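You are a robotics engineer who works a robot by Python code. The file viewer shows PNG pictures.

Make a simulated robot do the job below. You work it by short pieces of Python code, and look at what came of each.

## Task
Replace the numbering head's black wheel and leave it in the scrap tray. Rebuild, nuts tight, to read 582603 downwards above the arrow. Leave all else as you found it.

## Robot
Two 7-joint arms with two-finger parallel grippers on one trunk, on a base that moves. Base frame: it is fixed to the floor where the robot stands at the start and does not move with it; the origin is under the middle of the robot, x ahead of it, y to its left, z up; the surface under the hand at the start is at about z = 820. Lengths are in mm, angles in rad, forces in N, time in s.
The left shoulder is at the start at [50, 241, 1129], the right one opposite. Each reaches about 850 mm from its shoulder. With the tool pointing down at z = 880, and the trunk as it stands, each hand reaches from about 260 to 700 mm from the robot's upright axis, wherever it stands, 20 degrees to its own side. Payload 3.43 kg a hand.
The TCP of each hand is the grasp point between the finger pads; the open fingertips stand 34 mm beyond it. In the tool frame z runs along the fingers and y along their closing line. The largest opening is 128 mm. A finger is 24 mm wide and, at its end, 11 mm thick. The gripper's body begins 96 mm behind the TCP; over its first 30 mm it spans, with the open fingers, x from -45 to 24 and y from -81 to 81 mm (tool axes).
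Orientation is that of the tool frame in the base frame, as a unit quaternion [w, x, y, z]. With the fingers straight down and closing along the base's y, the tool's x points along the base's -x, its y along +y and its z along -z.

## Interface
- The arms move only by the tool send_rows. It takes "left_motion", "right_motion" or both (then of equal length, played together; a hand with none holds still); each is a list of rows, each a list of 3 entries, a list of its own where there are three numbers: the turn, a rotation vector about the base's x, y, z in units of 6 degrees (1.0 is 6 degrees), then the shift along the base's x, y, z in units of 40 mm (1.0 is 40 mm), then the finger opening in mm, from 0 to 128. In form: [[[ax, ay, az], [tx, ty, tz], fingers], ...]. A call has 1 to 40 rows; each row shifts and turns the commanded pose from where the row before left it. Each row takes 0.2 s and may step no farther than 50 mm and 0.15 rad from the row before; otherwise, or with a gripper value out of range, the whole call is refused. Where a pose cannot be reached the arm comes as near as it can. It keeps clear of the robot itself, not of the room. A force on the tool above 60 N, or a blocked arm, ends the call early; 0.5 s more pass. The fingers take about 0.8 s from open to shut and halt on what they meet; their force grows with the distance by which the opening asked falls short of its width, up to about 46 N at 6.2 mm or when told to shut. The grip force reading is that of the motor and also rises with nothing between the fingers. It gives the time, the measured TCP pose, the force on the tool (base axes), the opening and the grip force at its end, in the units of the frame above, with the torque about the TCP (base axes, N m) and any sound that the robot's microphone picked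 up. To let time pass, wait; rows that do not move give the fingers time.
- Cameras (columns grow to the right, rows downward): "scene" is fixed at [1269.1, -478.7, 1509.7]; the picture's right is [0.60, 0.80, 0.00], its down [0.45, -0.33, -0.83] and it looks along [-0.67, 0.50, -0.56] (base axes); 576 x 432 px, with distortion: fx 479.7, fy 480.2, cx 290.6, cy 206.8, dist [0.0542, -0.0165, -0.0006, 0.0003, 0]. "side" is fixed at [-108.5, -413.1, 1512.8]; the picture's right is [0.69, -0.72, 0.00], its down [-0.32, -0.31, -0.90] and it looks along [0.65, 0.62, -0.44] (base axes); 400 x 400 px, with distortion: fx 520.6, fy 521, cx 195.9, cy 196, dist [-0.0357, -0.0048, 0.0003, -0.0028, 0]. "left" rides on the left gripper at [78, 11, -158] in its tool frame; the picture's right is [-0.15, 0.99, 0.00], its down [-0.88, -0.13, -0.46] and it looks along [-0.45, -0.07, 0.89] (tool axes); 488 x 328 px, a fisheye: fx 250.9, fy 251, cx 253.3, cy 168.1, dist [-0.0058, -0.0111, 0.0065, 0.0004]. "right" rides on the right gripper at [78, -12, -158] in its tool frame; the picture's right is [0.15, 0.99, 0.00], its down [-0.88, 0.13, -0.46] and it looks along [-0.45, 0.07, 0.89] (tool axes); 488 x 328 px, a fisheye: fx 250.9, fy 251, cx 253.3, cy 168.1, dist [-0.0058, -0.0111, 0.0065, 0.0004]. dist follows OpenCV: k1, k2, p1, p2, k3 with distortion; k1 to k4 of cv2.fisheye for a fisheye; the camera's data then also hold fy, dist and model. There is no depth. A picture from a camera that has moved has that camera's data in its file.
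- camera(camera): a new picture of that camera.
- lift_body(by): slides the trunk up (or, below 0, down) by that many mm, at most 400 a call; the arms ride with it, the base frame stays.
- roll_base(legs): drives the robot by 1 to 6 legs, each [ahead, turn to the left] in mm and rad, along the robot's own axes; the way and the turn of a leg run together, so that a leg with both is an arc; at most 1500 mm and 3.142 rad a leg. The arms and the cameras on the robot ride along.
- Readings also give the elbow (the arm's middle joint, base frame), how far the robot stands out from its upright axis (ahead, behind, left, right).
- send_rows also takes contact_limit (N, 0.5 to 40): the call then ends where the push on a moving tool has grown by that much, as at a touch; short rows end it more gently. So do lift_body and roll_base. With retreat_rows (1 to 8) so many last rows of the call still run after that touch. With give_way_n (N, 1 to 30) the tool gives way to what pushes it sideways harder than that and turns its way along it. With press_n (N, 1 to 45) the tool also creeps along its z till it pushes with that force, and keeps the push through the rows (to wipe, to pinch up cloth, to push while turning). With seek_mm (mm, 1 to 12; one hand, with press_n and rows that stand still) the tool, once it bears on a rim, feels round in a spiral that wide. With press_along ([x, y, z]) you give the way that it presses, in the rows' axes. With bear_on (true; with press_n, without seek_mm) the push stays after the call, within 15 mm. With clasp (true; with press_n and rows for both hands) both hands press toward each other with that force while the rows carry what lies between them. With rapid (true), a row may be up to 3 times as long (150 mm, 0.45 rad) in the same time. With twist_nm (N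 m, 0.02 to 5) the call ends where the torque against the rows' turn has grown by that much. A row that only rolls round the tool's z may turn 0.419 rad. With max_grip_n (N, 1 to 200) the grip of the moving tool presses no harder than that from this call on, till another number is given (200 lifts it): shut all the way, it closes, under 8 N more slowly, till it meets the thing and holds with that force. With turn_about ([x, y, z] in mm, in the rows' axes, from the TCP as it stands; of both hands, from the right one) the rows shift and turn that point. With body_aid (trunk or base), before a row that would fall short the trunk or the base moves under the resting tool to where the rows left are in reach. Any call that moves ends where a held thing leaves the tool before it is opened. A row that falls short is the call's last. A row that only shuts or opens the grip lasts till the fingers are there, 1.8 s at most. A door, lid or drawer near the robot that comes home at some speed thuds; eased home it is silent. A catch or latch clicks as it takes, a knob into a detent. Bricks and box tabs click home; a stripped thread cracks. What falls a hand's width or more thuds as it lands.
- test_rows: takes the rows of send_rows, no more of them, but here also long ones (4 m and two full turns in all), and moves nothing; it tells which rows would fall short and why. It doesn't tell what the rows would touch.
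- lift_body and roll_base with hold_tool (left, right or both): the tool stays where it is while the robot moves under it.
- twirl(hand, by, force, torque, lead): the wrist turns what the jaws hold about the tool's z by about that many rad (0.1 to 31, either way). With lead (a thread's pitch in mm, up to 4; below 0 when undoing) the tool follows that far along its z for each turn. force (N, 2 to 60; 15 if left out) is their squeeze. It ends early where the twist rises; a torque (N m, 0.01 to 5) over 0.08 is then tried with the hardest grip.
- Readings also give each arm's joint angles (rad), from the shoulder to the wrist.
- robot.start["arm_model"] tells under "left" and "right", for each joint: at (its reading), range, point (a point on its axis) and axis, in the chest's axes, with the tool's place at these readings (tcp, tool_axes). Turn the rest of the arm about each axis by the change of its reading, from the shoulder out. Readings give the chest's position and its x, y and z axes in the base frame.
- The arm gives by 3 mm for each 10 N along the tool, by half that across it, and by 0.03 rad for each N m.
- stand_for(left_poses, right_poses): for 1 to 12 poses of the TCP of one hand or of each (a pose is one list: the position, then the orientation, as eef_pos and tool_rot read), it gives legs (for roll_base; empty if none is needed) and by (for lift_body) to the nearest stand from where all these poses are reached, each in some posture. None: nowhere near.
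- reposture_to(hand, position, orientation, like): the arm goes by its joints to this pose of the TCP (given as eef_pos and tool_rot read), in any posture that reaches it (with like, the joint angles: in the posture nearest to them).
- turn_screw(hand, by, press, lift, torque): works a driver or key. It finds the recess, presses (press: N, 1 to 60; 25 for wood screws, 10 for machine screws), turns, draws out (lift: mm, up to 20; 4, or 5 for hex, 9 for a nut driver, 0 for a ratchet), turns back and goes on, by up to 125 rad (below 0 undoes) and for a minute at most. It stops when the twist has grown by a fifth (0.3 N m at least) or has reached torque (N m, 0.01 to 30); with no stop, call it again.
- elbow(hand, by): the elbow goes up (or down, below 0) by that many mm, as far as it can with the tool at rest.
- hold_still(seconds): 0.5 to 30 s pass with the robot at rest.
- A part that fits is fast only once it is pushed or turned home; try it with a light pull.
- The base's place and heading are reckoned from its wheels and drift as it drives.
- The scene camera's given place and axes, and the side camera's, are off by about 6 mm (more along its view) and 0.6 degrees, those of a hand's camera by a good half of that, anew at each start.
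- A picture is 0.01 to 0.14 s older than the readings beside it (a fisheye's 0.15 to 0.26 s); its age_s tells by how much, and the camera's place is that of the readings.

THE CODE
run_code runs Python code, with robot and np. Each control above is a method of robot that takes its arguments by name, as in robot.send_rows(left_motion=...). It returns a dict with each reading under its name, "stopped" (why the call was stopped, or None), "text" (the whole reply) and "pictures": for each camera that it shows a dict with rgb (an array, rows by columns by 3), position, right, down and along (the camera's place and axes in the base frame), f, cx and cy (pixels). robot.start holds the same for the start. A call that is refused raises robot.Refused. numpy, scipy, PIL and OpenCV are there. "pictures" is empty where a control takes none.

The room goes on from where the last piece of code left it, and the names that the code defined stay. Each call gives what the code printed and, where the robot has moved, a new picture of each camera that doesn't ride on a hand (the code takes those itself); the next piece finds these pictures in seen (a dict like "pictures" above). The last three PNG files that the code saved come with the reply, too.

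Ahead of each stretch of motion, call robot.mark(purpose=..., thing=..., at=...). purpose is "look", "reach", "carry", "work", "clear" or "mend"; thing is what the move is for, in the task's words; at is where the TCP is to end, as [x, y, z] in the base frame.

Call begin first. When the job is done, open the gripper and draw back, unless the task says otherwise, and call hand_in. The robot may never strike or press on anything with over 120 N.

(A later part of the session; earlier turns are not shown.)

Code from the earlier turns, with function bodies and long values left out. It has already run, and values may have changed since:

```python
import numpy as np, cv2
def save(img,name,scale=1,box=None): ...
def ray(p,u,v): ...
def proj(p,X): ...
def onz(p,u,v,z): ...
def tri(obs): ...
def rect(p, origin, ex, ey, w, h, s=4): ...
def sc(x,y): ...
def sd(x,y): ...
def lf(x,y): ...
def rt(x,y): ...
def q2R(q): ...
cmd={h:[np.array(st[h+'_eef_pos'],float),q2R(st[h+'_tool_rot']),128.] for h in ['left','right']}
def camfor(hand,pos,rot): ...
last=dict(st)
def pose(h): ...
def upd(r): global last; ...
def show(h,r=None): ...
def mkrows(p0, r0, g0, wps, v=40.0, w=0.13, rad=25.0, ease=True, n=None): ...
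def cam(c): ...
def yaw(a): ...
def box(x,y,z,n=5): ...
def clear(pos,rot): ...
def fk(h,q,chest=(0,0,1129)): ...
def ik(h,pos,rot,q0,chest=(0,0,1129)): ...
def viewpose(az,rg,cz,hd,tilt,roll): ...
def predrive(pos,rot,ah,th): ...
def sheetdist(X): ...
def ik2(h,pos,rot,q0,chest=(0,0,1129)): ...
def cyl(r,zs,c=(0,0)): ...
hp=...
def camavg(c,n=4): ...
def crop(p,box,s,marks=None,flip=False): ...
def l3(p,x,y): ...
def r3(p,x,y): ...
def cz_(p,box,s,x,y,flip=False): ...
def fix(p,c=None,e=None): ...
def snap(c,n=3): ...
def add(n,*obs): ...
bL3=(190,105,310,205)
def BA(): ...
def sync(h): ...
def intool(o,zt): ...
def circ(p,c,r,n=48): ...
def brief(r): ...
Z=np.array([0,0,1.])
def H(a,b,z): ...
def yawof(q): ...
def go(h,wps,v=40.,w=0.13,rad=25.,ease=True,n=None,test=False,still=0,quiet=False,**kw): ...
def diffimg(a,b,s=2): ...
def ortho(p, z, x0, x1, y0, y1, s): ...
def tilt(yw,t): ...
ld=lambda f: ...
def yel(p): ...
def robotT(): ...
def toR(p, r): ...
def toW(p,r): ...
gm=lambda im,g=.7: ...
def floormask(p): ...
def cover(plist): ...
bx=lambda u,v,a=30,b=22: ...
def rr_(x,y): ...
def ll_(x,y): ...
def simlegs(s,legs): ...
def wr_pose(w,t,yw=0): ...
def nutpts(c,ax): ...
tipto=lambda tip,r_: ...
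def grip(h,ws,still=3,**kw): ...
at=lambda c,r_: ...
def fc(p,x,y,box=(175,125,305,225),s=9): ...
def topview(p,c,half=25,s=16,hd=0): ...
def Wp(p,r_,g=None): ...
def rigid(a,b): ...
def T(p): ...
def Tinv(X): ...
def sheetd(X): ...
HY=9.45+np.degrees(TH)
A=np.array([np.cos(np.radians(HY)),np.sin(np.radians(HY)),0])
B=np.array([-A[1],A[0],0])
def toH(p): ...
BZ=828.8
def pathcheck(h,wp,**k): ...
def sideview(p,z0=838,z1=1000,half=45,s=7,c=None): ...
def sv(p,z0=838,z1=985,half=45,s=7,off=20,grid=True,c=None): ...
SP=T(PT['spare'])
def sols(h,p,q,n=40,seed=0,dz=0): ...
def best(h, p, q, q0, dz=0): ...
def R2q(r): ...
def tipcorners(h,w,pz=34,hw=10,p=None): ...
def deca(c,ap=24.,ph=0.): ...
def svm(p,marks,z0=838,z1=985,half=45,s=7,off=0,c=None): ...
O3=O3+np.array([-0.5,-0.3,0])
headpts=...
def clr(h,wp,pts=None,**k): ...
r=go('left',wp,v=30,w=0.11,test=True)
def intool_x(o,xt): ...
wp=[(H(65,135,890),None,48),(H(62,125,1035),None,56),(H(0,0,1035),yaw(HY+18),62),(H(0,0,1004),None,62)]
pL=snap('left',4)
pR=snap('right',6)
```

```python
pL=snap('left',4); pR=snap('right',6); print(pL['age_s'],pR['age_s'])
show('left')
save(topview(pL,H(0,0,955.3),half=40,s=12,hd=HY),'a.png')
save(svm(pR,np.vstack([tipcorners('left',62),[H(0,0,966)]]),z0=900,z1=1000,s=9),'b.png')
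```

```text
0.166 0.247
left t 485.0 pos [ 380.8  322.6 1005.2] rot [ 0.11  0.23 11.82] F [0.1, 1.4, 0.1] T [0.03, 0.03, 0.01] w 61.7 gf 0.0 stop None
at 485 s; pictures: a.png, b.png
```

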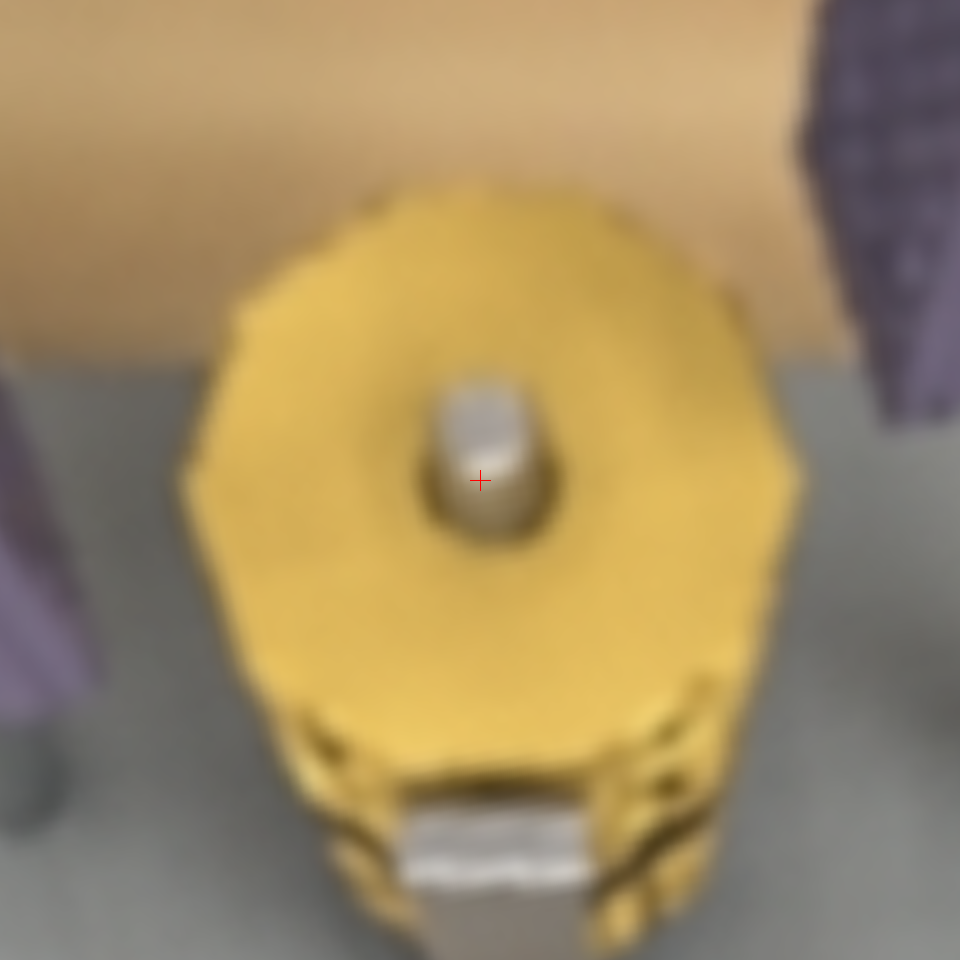

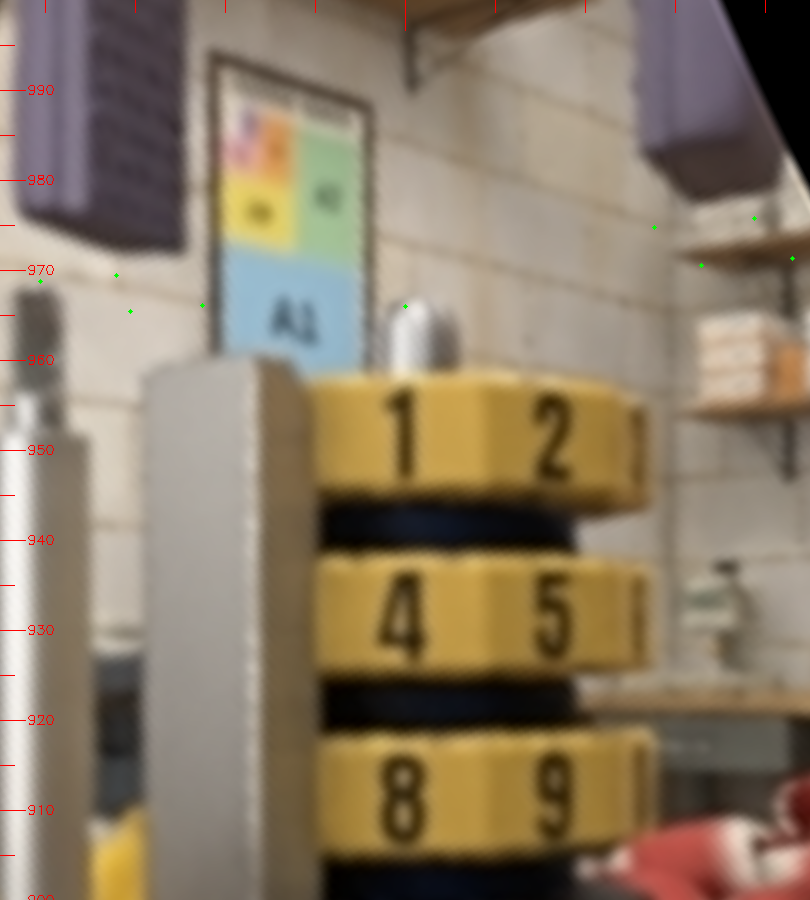

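```python
upd(robot.hold_still(seconds=0.5)); show('left')
pL=snap('left',4); pR=snap('right',6); print(pL['age_s'],pR['age_s'])
save(topview(pL,H(0,0,955.3),half=40,s=12,hd=HY),'a.png')
save(svm(pR,np.vstack([tipcorners('left',62),[H(0,0,966)]]),z0=900,z1=1000,s=9),'b.png')
```

```text
left t 485.5 pos [ 380.7  322.6 1005.5] rot [ 0.11  0.23 11.82] F [-0.8, -0.8, -0.1] T [0.0, 0.01, -0.01] w 61.7 gf 0.1 stop None
0.177 0.225
at 486 s; pictures: scene, side, a.png, b.png
```

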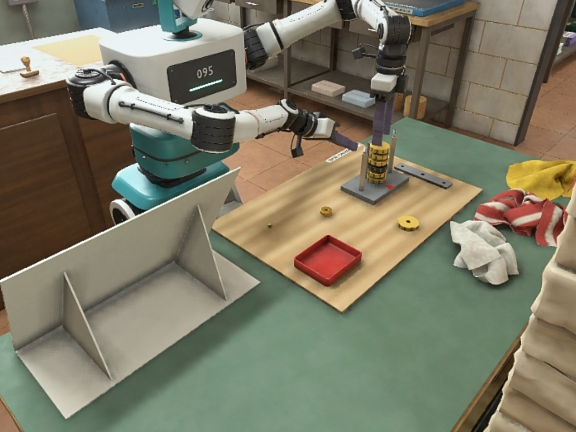

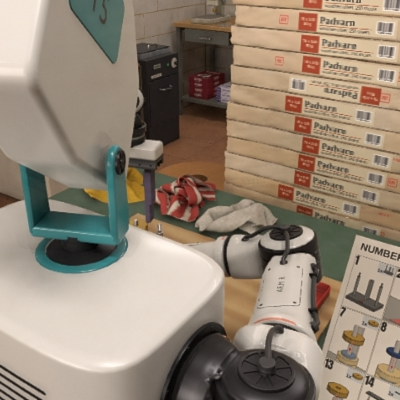

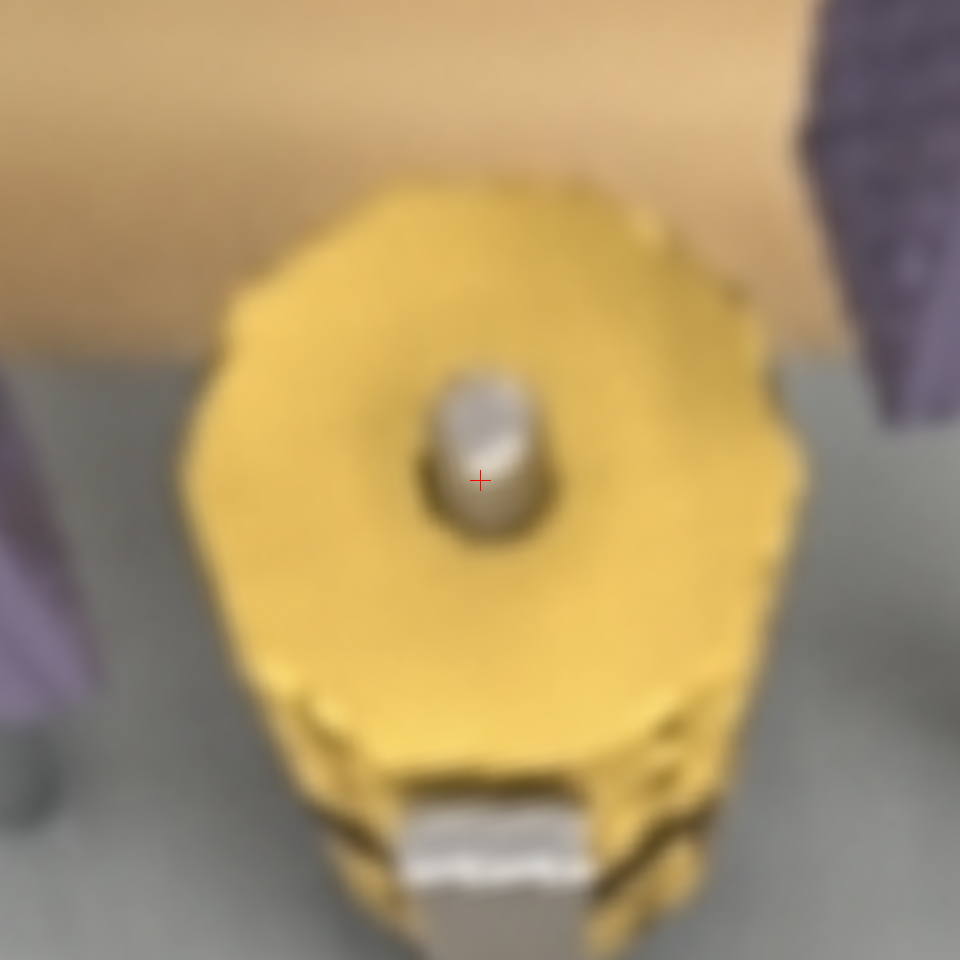

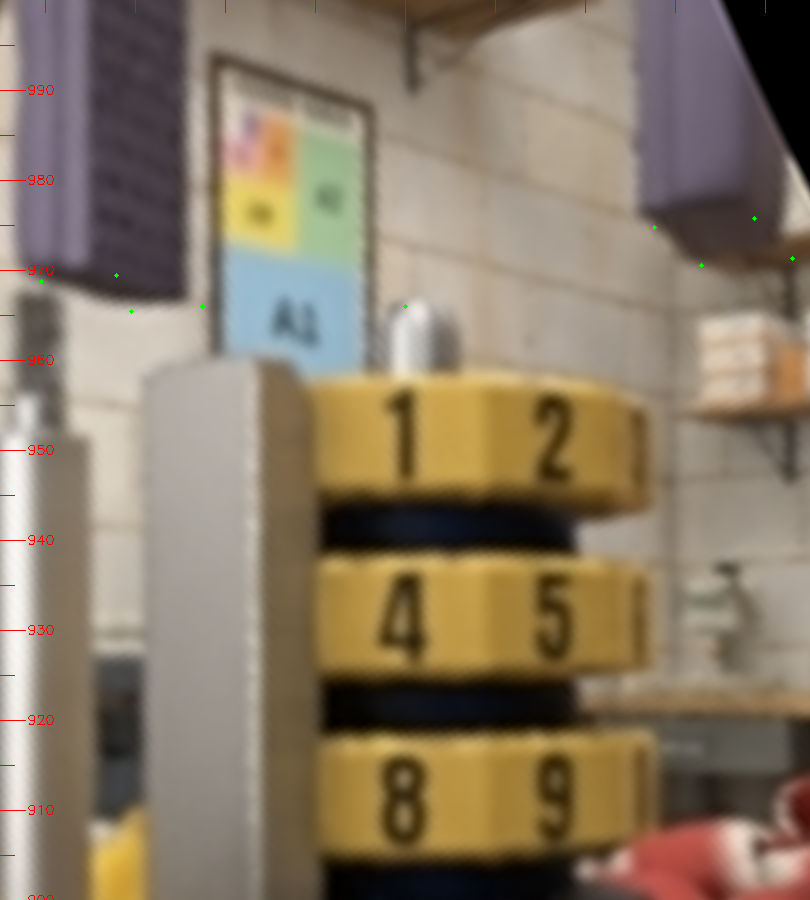

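```python
O3=O3+0.7*A-2.4*B
go('left',[(H(0,0,992),None,None),(H(0,0,941.5),None,None)],v=16,still=2)
pR=snap('right',6)
save(svm(pR,np.vstack([tipcorners('left',62)]),z0=880,z1=980,s=9),'a.png')
if not last['stopped'] and np.linalg.norm(last['left_force'])<4:
    grip('left',[56,50,44],still=4)
    print(last['left_mean force'])
pL=snap('left',4); pR=snap('right',6)
save(sv(pR,z0=880,z1=980,s=9,off=0),'b.png')
save(crop(pL,bL3,8),'c.png')
```

```text
left t 487.2 pos [380.5 318.5 944.1] rot [ 0.11  0.23 11.82] F [-0.7, -0.1, 0.0] T [0.02, 0.01, -0.01] w 61.7 gf 0.1 stop None
   meas-cmd [-0.52 -0.36  2.6 ]
left t 489.4 pos [380.5 318.6 944.2] rot [ 0.11  0.23 11.82] F [0.1, -0.3, -0.6] T [-0.01, -0.01, -0.01] w 49.8 gf 45.7 stop None
[-0.05, 0.09, 0.06]
at 489 s; pictures: scene, side, a.png, b.png, c.png
```

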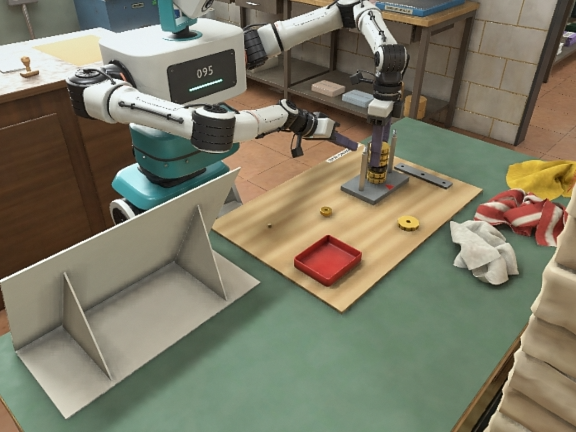

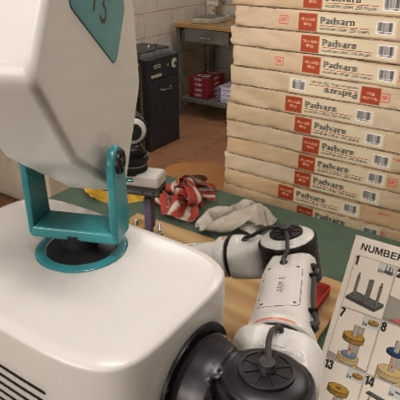

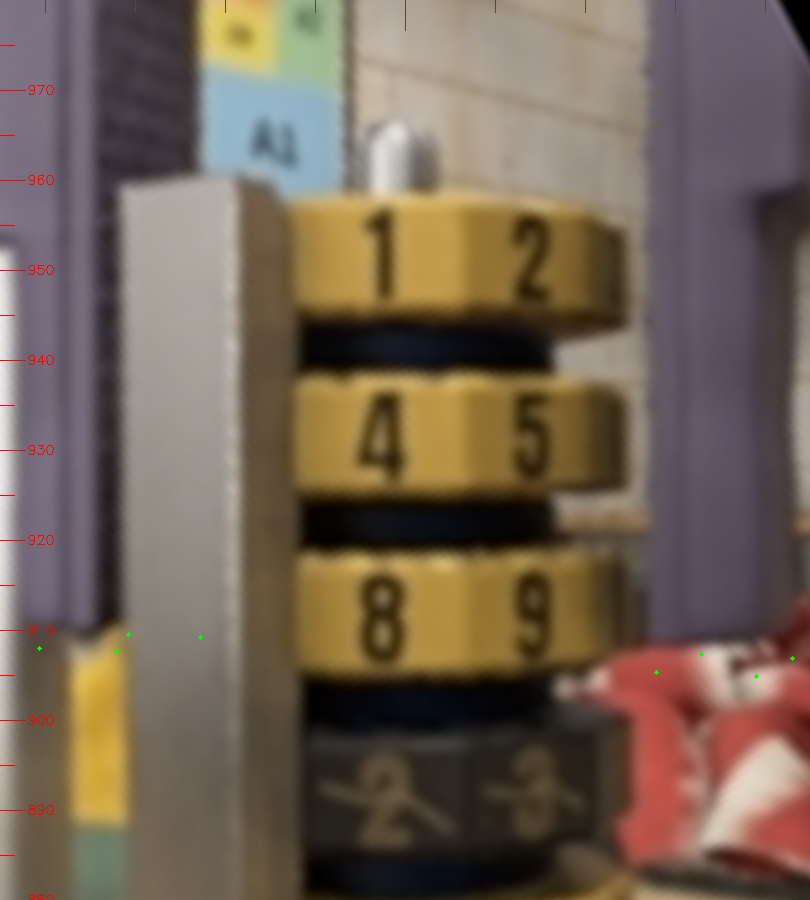

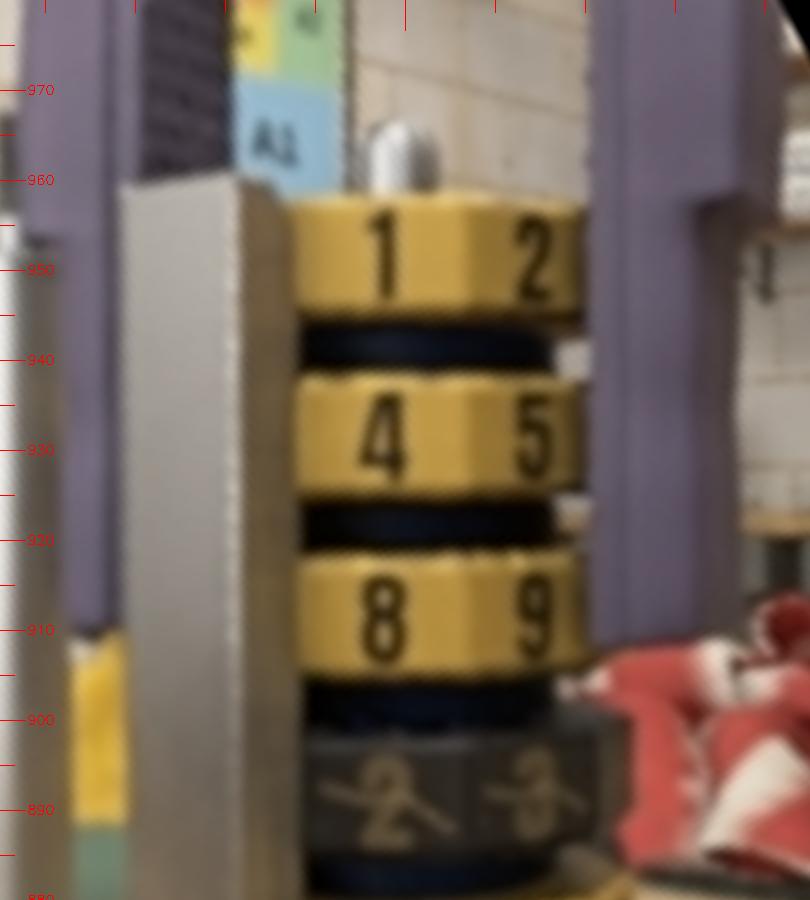

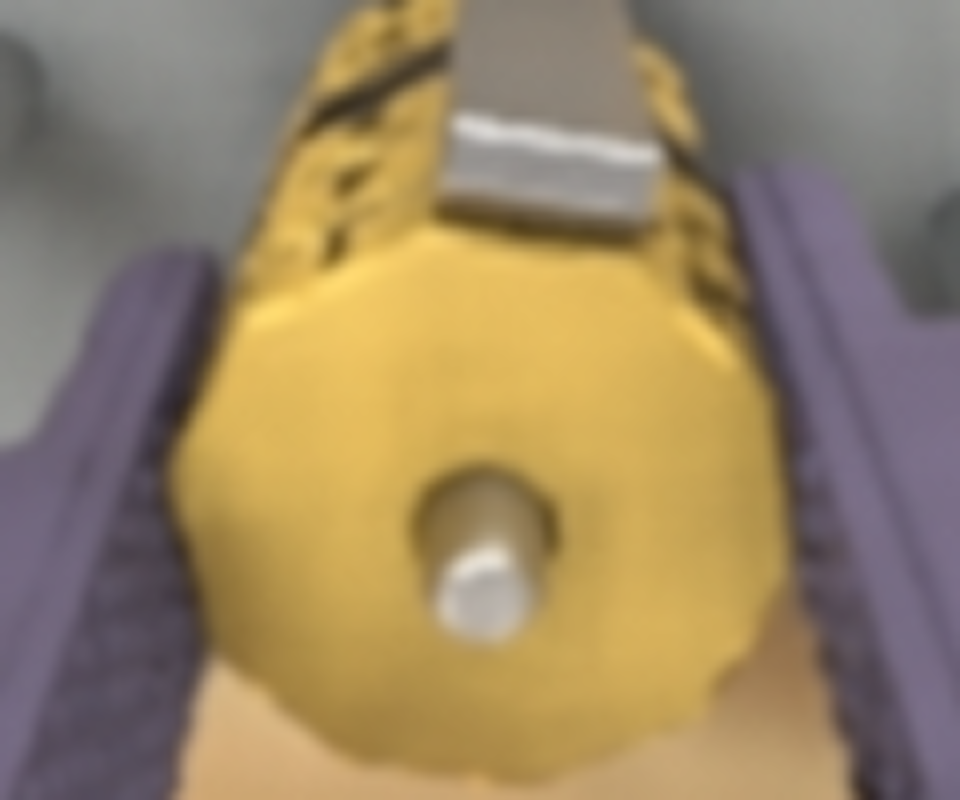

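```python
cmd['left'][0]=cmd['left'][0]+2.2*Z
PACK_ON=(cmd['left'][0].copy(),cmd['left'][1]); PACK_ONm=pose('left'); pL_pack0=pL; pR_pack0=pR
robot.mark(purpose='carry',thing='top three wheels',at=H(110,50,866).tolist())
go('left',[(H(0,0,1014),None,None)],v=5,ease=False,contact_limit=18,still=3)
print(last['left_mean force'])
pL=snap('left',4); pR=snap('right',6)
save(sv(pR,z0=880,z1=1020,s=8,off=0),'b.png')
save(crop(pL,bL3,8),'c.png')
```

```text
left t 493.3 pos [ 382.   320.  1010.9] rot [ 0.11  0.34 11.82] F [-0.2, -0.7, -5.3] T [0.01, 0.02, -0.02] w 49.8 gf 45.5 stop None
   meas-cmd [ 0.98  1.14 -3.1 ]
[0.12, 0.1, -5.48]
at 493 s; pictures: scene, side, b.png, c.png
```

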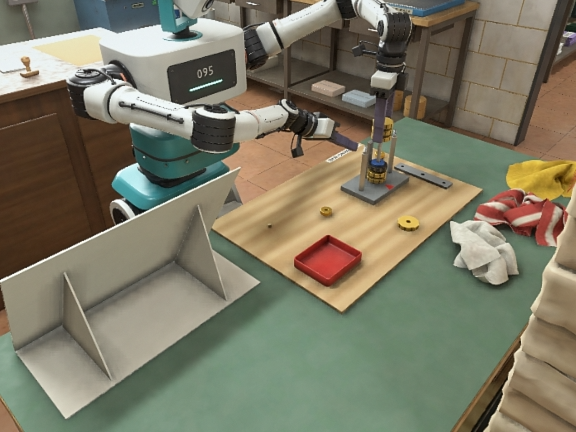

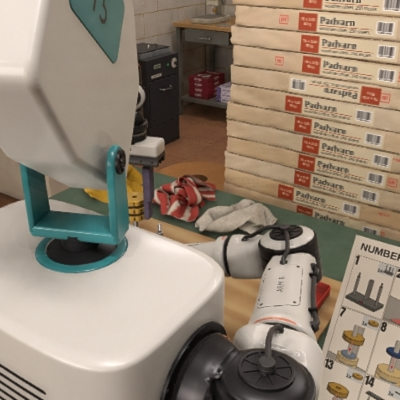

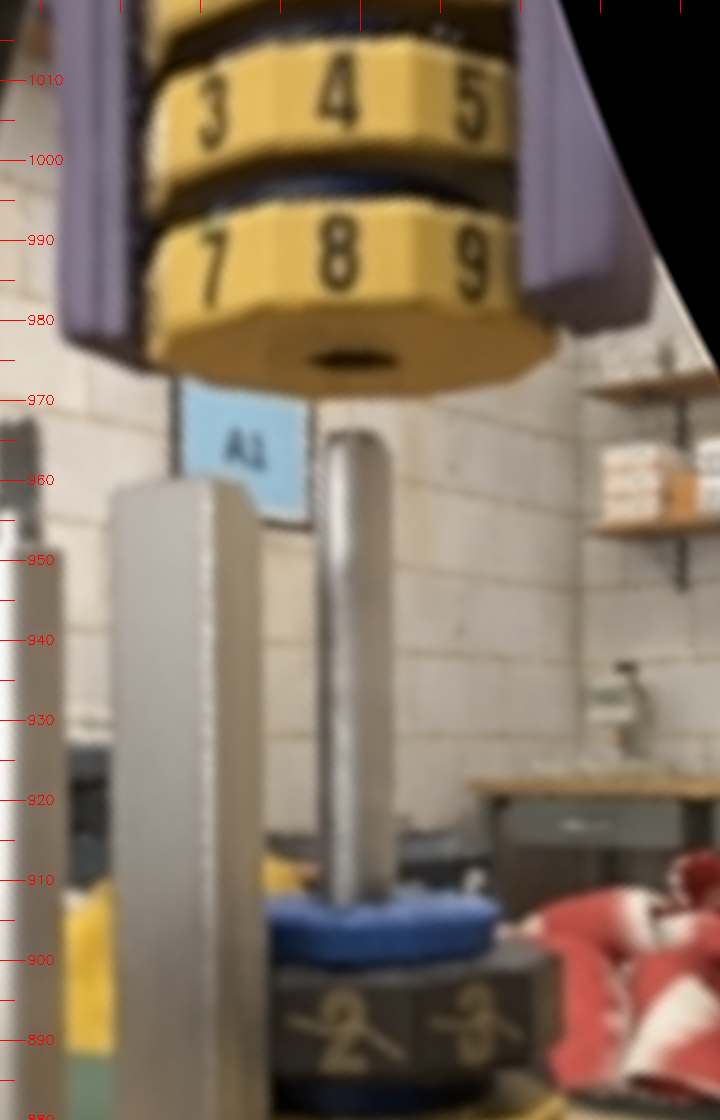

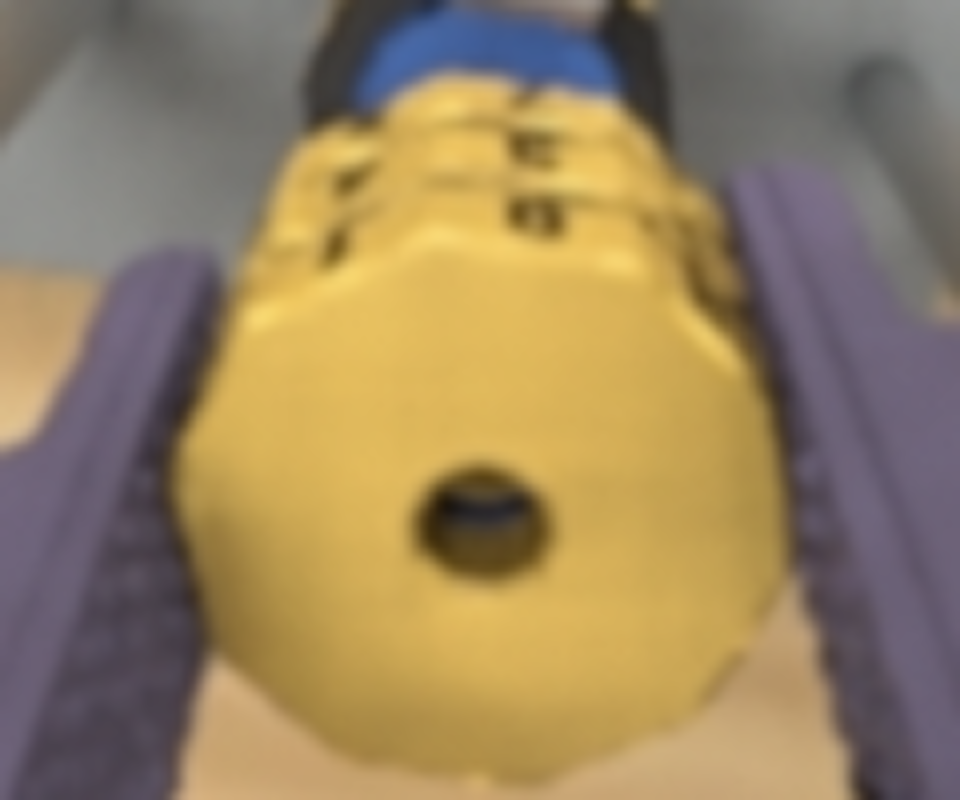

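```python
pR_pack1=pR; pL_pack1=pL; PACK_HI=(cmd['left'][0].copy(),pose('left'))
wp=[(H(4,0,1030),None,None),(H(112,52,1028),None,None),(H(112,52,876),None,None)]
print(clr('left',wp,v=24))
r=go('left',wp,v=24,test=True)
if 'every row' in r['text']:
    go('left',wp,v=24)
    if not last['stopped']:
        go('left',[(H(112,52,860),None,None)],v=2,ease=False,contact_limit=5)
pL=snap('left',3); save(crop(pL,(0,0,488,328),3),'b.png'); print(last['left_joint angles'])
```

```text
[25, 31, 40, 49, 63, 81, 91, 94, 94, 94, 90, 79, 64, 56]
14 every row is in reach
left t 496.6 pos [497.9 359.2 873.8] rot [ 0.11  0.23 11.82] F [-0.1, 0.3, -6.5] T [-0.01, 0.01, 0.0] w 49.8 gf 45.7 stop None
   meas-cmd [-0.    0.51 -2.2 ]
left t 498.7 pos [498.1 358.4 865. ] rot [ 0.    0.34 11.82] F [-0.5, 0.5, -4.2] T [-0.06, -0.03, -0.01] w 49.8 gf 45.0 stop stopped in row 7 (left hand): the force on the tool changed by as much as was asked; the commanded pose now lies on the row's line, as far along as the tool got
   meas-cmd [ 0.2  -0.29 -0.05]
[1.759, 0.602, -2.086, 0.979, 1.937, -1.335, 0.592]
at 499 s; pictures: scene, side, b.png
```

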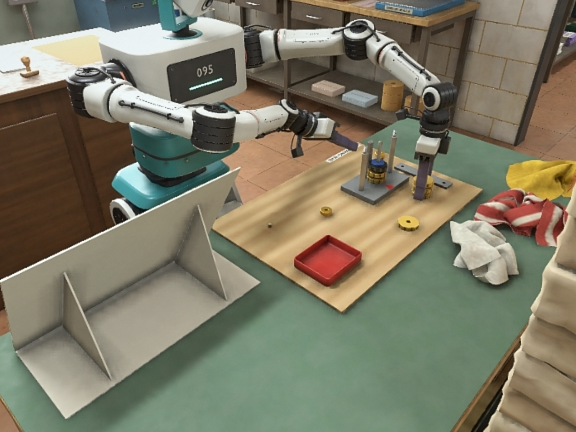

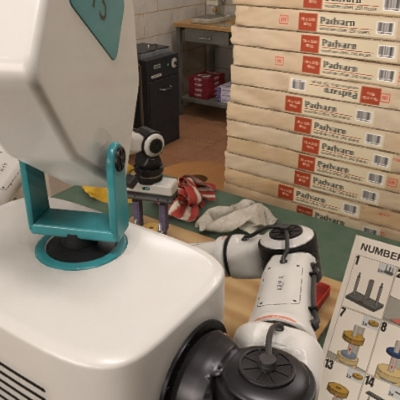

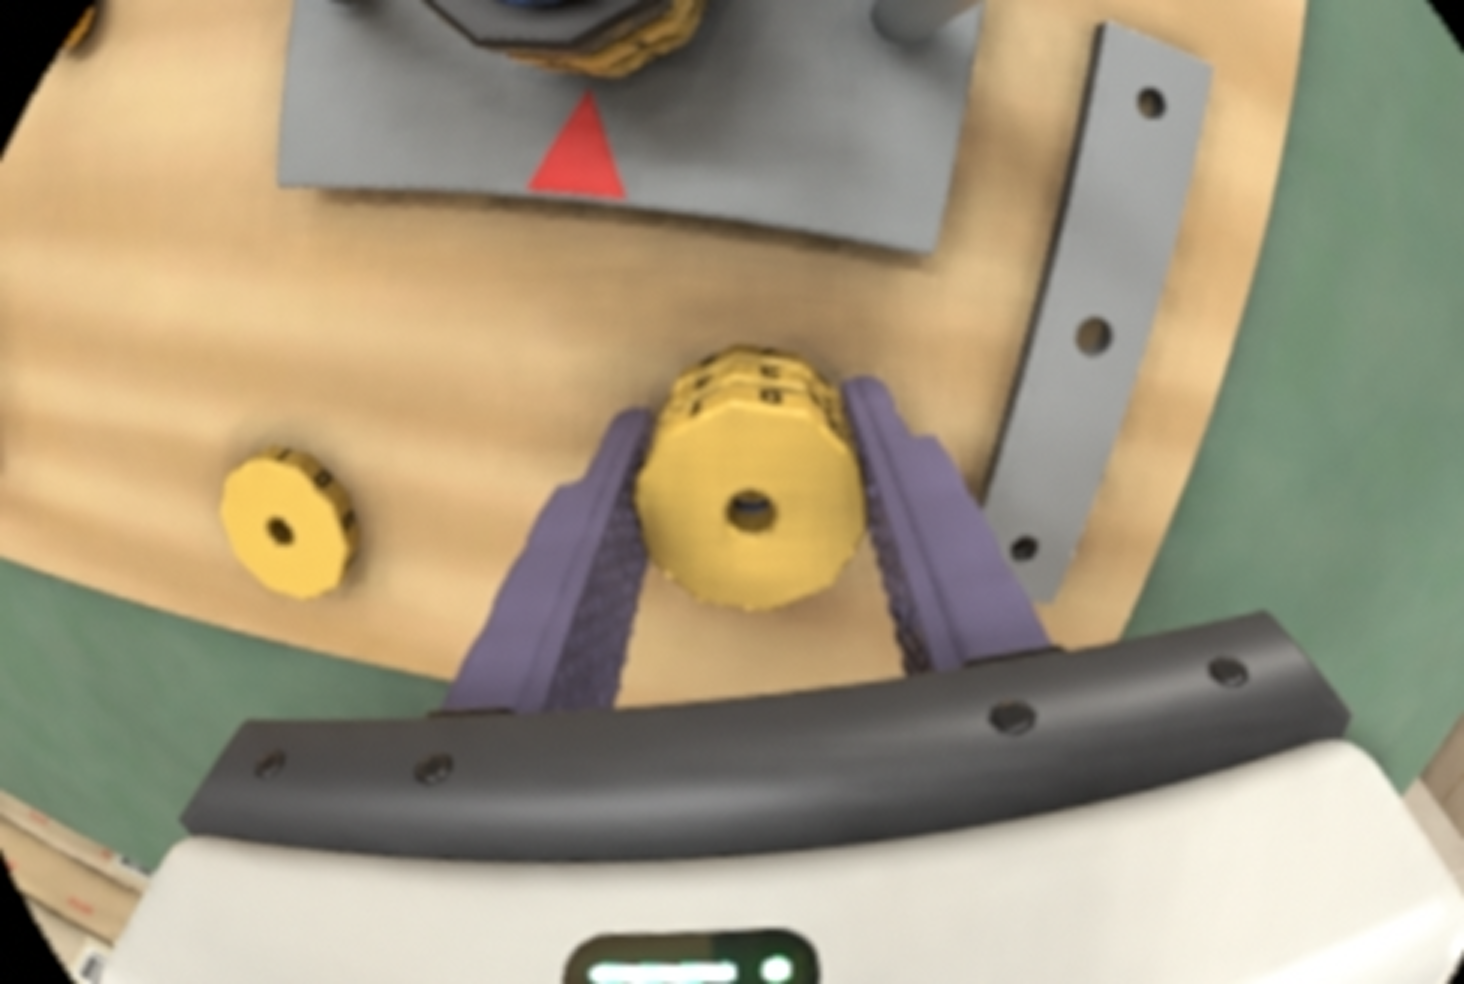

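```python
go('left',[(cmd['left'][0]-1.2*Z,None,None)],n=1,still=1)
PACK_PARK=(cmd['left'][0].copy(),cmd['left'][1]); PACK_PARKm=pose('left')
robot.mark(purpose='clear',thing='top three wheels',at=H(112,52,925).tolist())
grip('left',[54,62],still=2)
pL=snap('left',10); pL_pack2=pL
save(topview(pL,SP*[1,1,0]+(BZ+12)*Z,half=40,s=12,hd=HY),'a.png')
save(crop(pL,(65,140,130,210),14),'b.png')
save(crop(pL,bL3,8),'c.png')
print(proj(fix(pR),[SP]))
```

```text
left t 499.2 pos [498.1 358.4 865. ] rot [ 0.    0.23 11.82] F [1.4, 1.7, -0.8] T [-0.03, 0.05, 0.0] w 49.8 gf 45.2 stop None
   meas-cmd [ 0.2  -0.29  1.15]
left t 501.2 pos [498.3 358.3 865.2] rot [ 0.    0.23 11.82] F [-0.2, 0.1, 0.3] T [-0.02, 0.0, 0.02] w 62.0 gf 0.1 stop None
[[ 13.39 -47.58]]
at 501 s; pictures: scene, side, a.png, b.png, c.png
```

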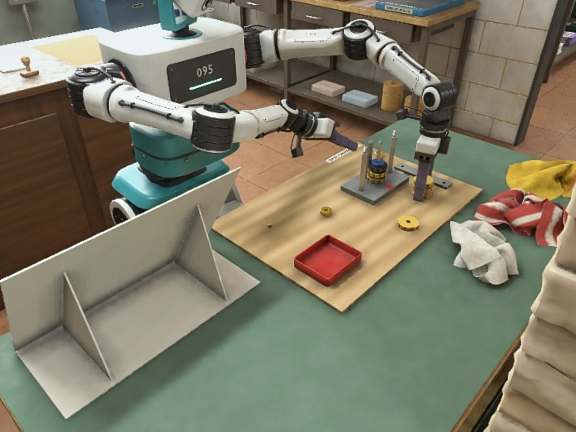

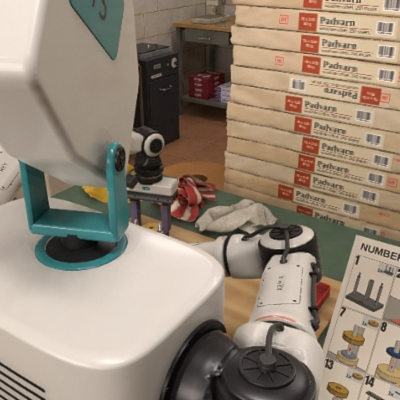

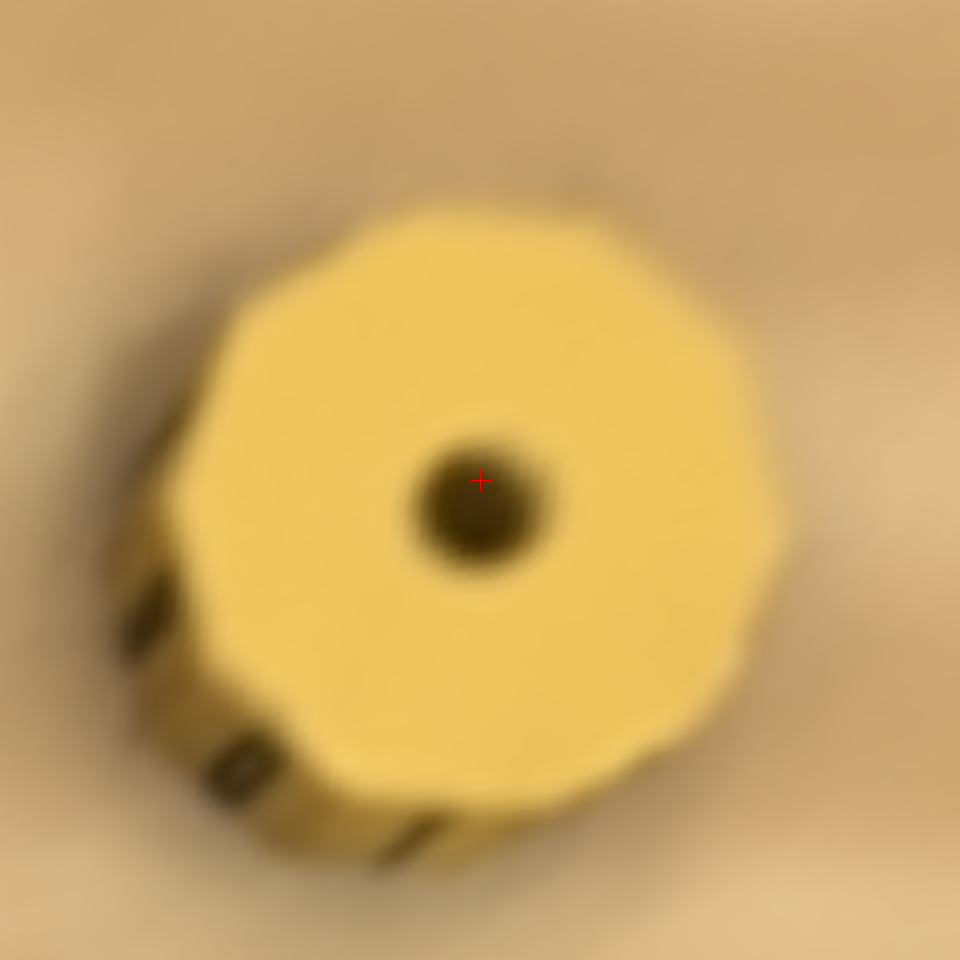

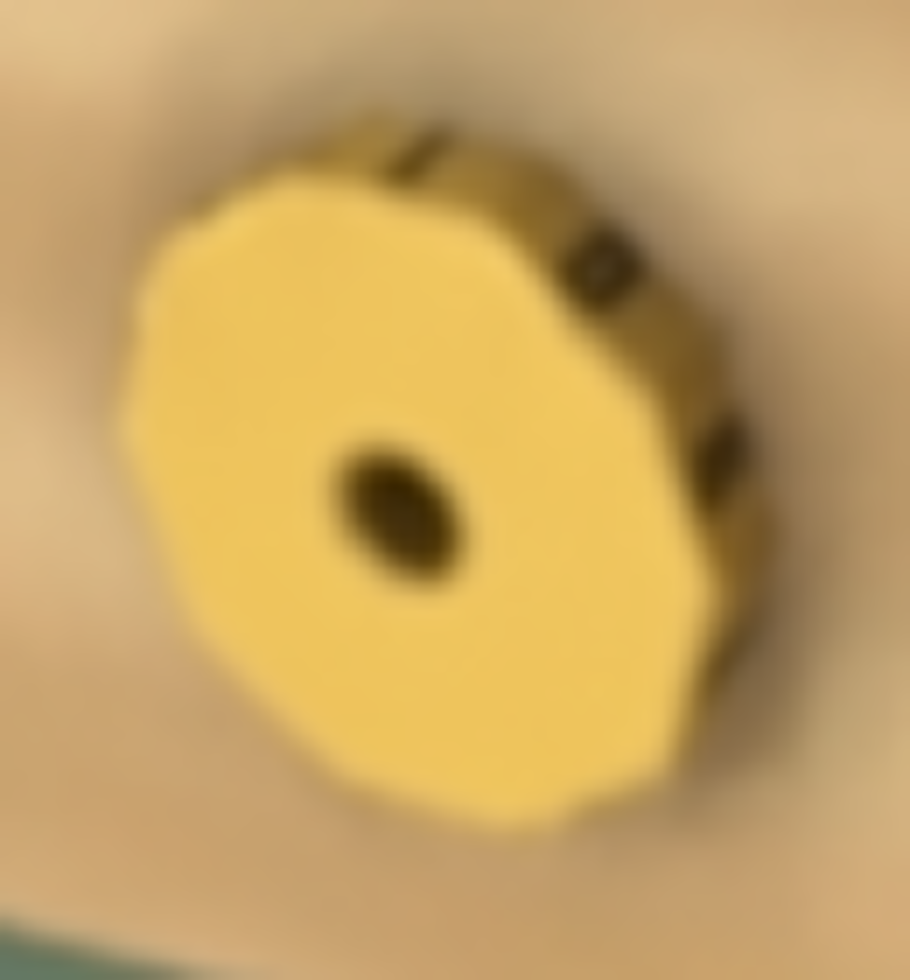

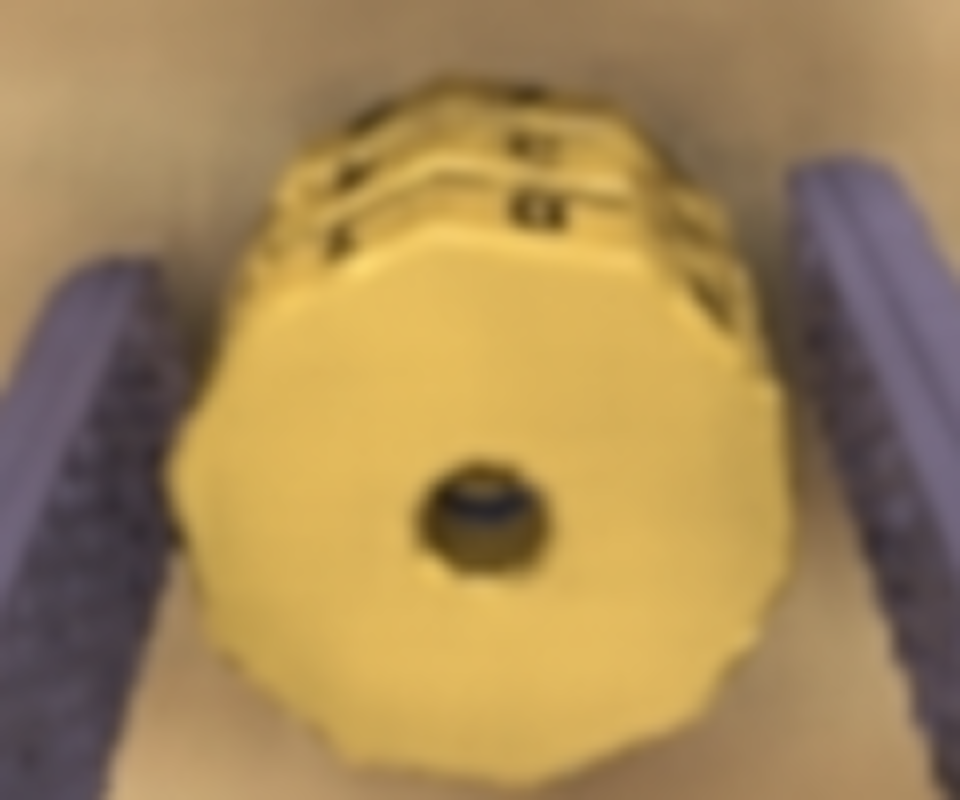

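```python
from scipy.optimize import minimize
from scipy.ndimage import map_coordinates,gaussian_filter
def fitdeca(p,c,ph0=0.,ap=25.,s=8,chan=None,faces=range(10),sign=1):
    half=36; im=topview(p,c,half=half,s=s,hd=HY).astype(float)
    im[im.shape[0]//2-12:im.shape[0]//2+12,im.shape[0]//2-12:im.shape[0]//2+12]=0
    g=gaussian_filter(chan(im) if chan else (im[...,0]+im[...,1]-2*im[...,2]),2)*sign
    def score(x):
        a0,b0,ph,apx=x; tot=0
        for k in faces:
            t=np.radians(ph+36*k); n=np.array([np.cos(t),np.sin(t)]); tt=np.array([-n[1],n[0]])
            ls=np.linspace(-7,7,15)[:,None]
            for d,sg in((-0.8,1),(0.8,-1)):
                P=np.array([a0,b0])+n*(apx+d)+ls*tt
                tot+=sg*map_coordinates(g,[(half-P[:,0])*s-.5,(half-P[:,1])*s-.5],order=1).mean()
        return -tot
    best_=min((minimize(score,[a,b,ph0+d,ap],method='Nelder-Mead',options=dict(initial_simplex=np.array([a,b,ph0+d,ap])+np.vstack([np.zeros(4),np.diag([1,1,3,.5])]),xatol=.02,fatol=.01)) for a in(-2,0,2) for b in (-1.5,1.5) for d in(-8,0,8)),key=lambda r:r.fun)
    a0,b0,ph,apx=best_.x
    return np.array(c)+a0*A+b0*B,ph,apx
def unroll(p,c,ph,ks,ap=25.,h=12,s=14,pad=2):
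    f=fix(p); out=[]
    for k in ks:
        t=np.radians(ph+36*k); n=np.cos(t)*A+np.sin(t)*B; tt=np.cross(Z,n); w=2*ap*np.tan(np.pi/10)
        out.append(rect(f,c+n*ap-tt*w/2+pad*Z,tt,-Z,w,h+2*pad,s))
    return np.hstack(out)
cS,phS,apS=fitdeca(pL,SP*[1,1,0]+(BZ+12)*Z); print(toH(cS),phS,apS)
u=unroll(pL,cS,phS,[3,4,5]).astype(float); u=np.clip((u-20)*2,0,255).astype(np.uint8)
cP,phP,apP=fitdeca(pL,H(112,52,BZ+48)); print(toH(cP),phP,apP)
u2=unroll(pL,cP,phP,[4,5,6])
save(np.vstack([u,u2]),'a.png')
```

```text
[161.74 -91.04 840.8 ] -4.559909137742617 24.71100786333922
[110.66  52.15 876.8 ] 0.39281588339944673 24.791150052696466
at 501 s; pictures: a.png
```

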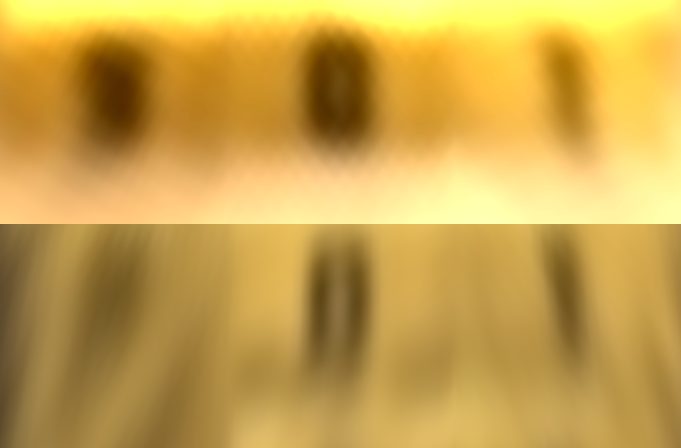

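```python
robot.mark(purpose='reach',thing='spacer on the black wheel',at=H(0,0,936).tolist())
wp=[(H(112,52,930),None,62),(H(100,45,1022),None,54),(H(0,0,1022),None,47),(H(0,0,940),None,47)]
print(clr('left',wp,v=34))
go('left',wp,v=34,still=3)
pL=snap('left',4); pR=snap('right',6)
save(svm(pR,tipcorners('left',47),z0=880,z1=940,s=12,half=42),'a.png')
save(topview(pL,H(0,0,907.3),half=40,s=12,hd=HY),'b.png')
```

```text
[58, 80, 92, 89, 84, 68, 46, 27, 13, 1, 0, 0]
left t 504.5 pos [379.9 318.3 942. ] rot [ 0.11  0.   11.93] F [-0.2, 0.0, 0.0] T [-0.01, -0.01, -0.03] w 47.0 gf 0.1 stop None
   meas-cmd [-1.12 -0.56  2.  ]
at 505 s; pictures: scene, side, a.png, b.png
```

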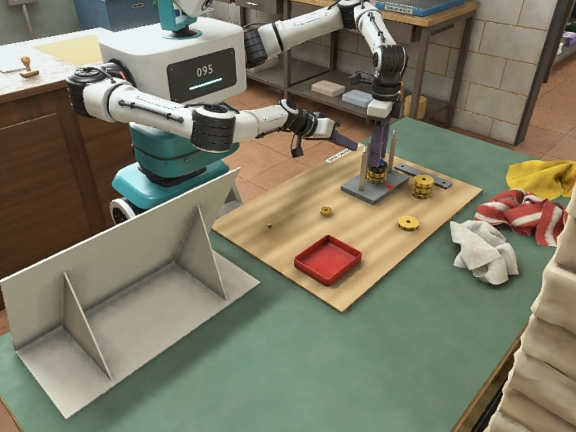

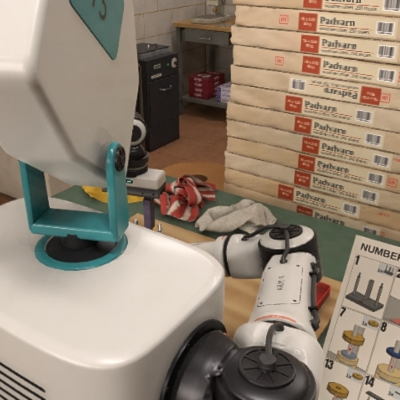

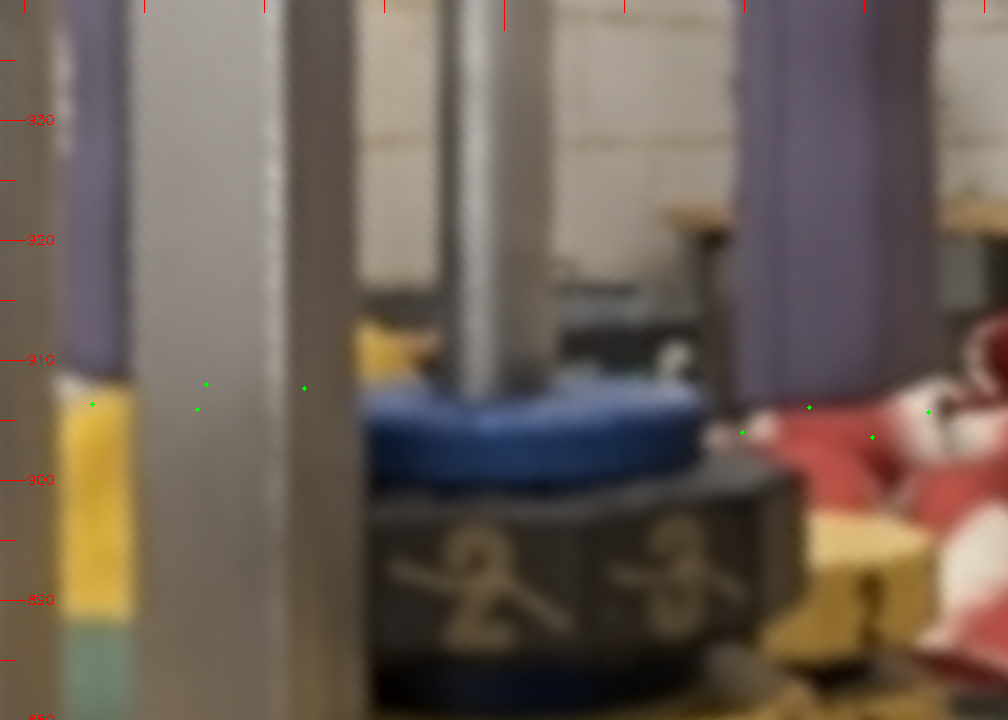

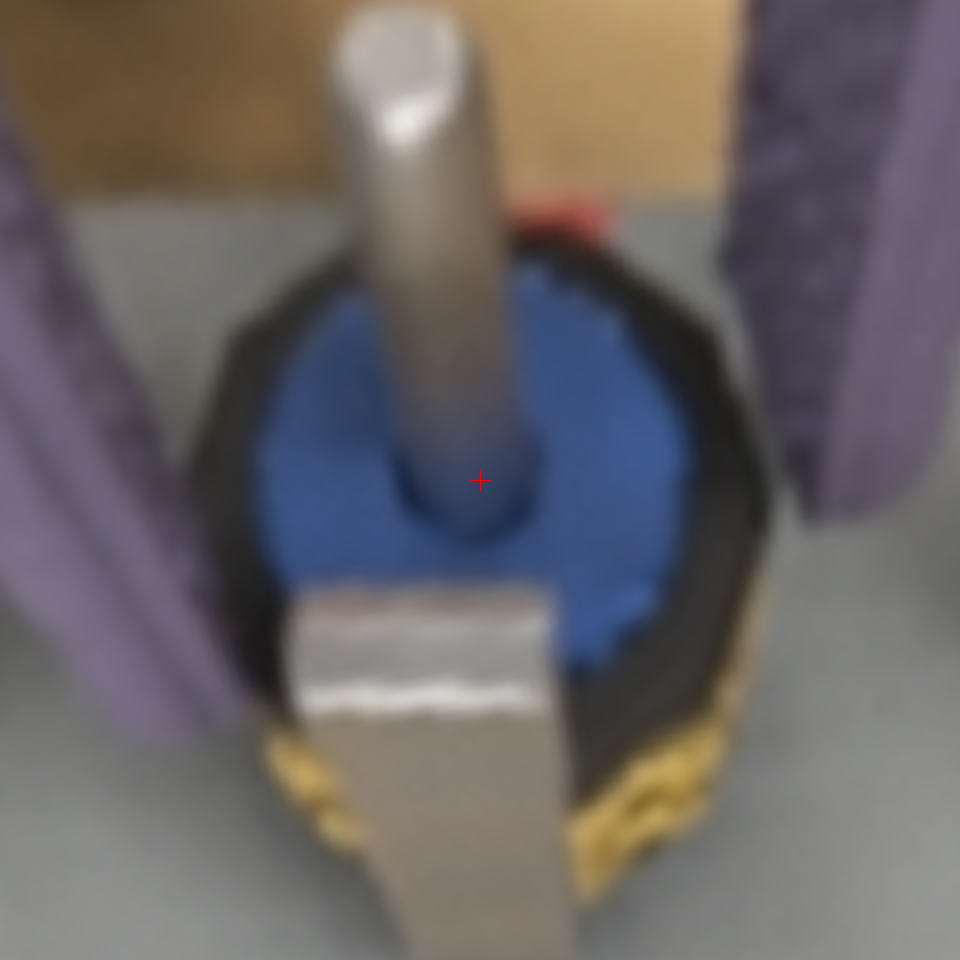

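```python
cmd['left'][0]=cmd['left'][0]+1.6*Z   # readings sit above my tracked command
go('left',[(H(1.2,1.0,935.8),None,None)],v=3,ease=False,contact_limit=4)
grip('left',[40,35,31],still=4); print(last['left_mean force'])
pL=snap('left',4); pR=snap('right',6)
save(sv(pR,z0=880,z1=940,s=12,half=42,off=0),'a.png')
save(crop(pL,bL3,8),'b.png')
```

```text
left t 505.5 pos [380.9 318.2 934.7] rot [ 0.11  0.   11.93] F [-0.5, -0.1, -0.4] T [0.0, 0.0, -0.02] w 47.0 gf 0.0 stop None
   meas-cmd [-1.42 -1.53 -1.1 ]
left t 507.5 pos [380.8 318.2 934.6] rot [ 0.11  0.   11.93] F [1.1, -0.2, -0.2] T [0.02, 0.02, 0.03] w 33.6 gf 17.7 stop None
[0.13, 0.0, -0.09]
at 508 s; pictures: scene, side, a.png, b.png
```

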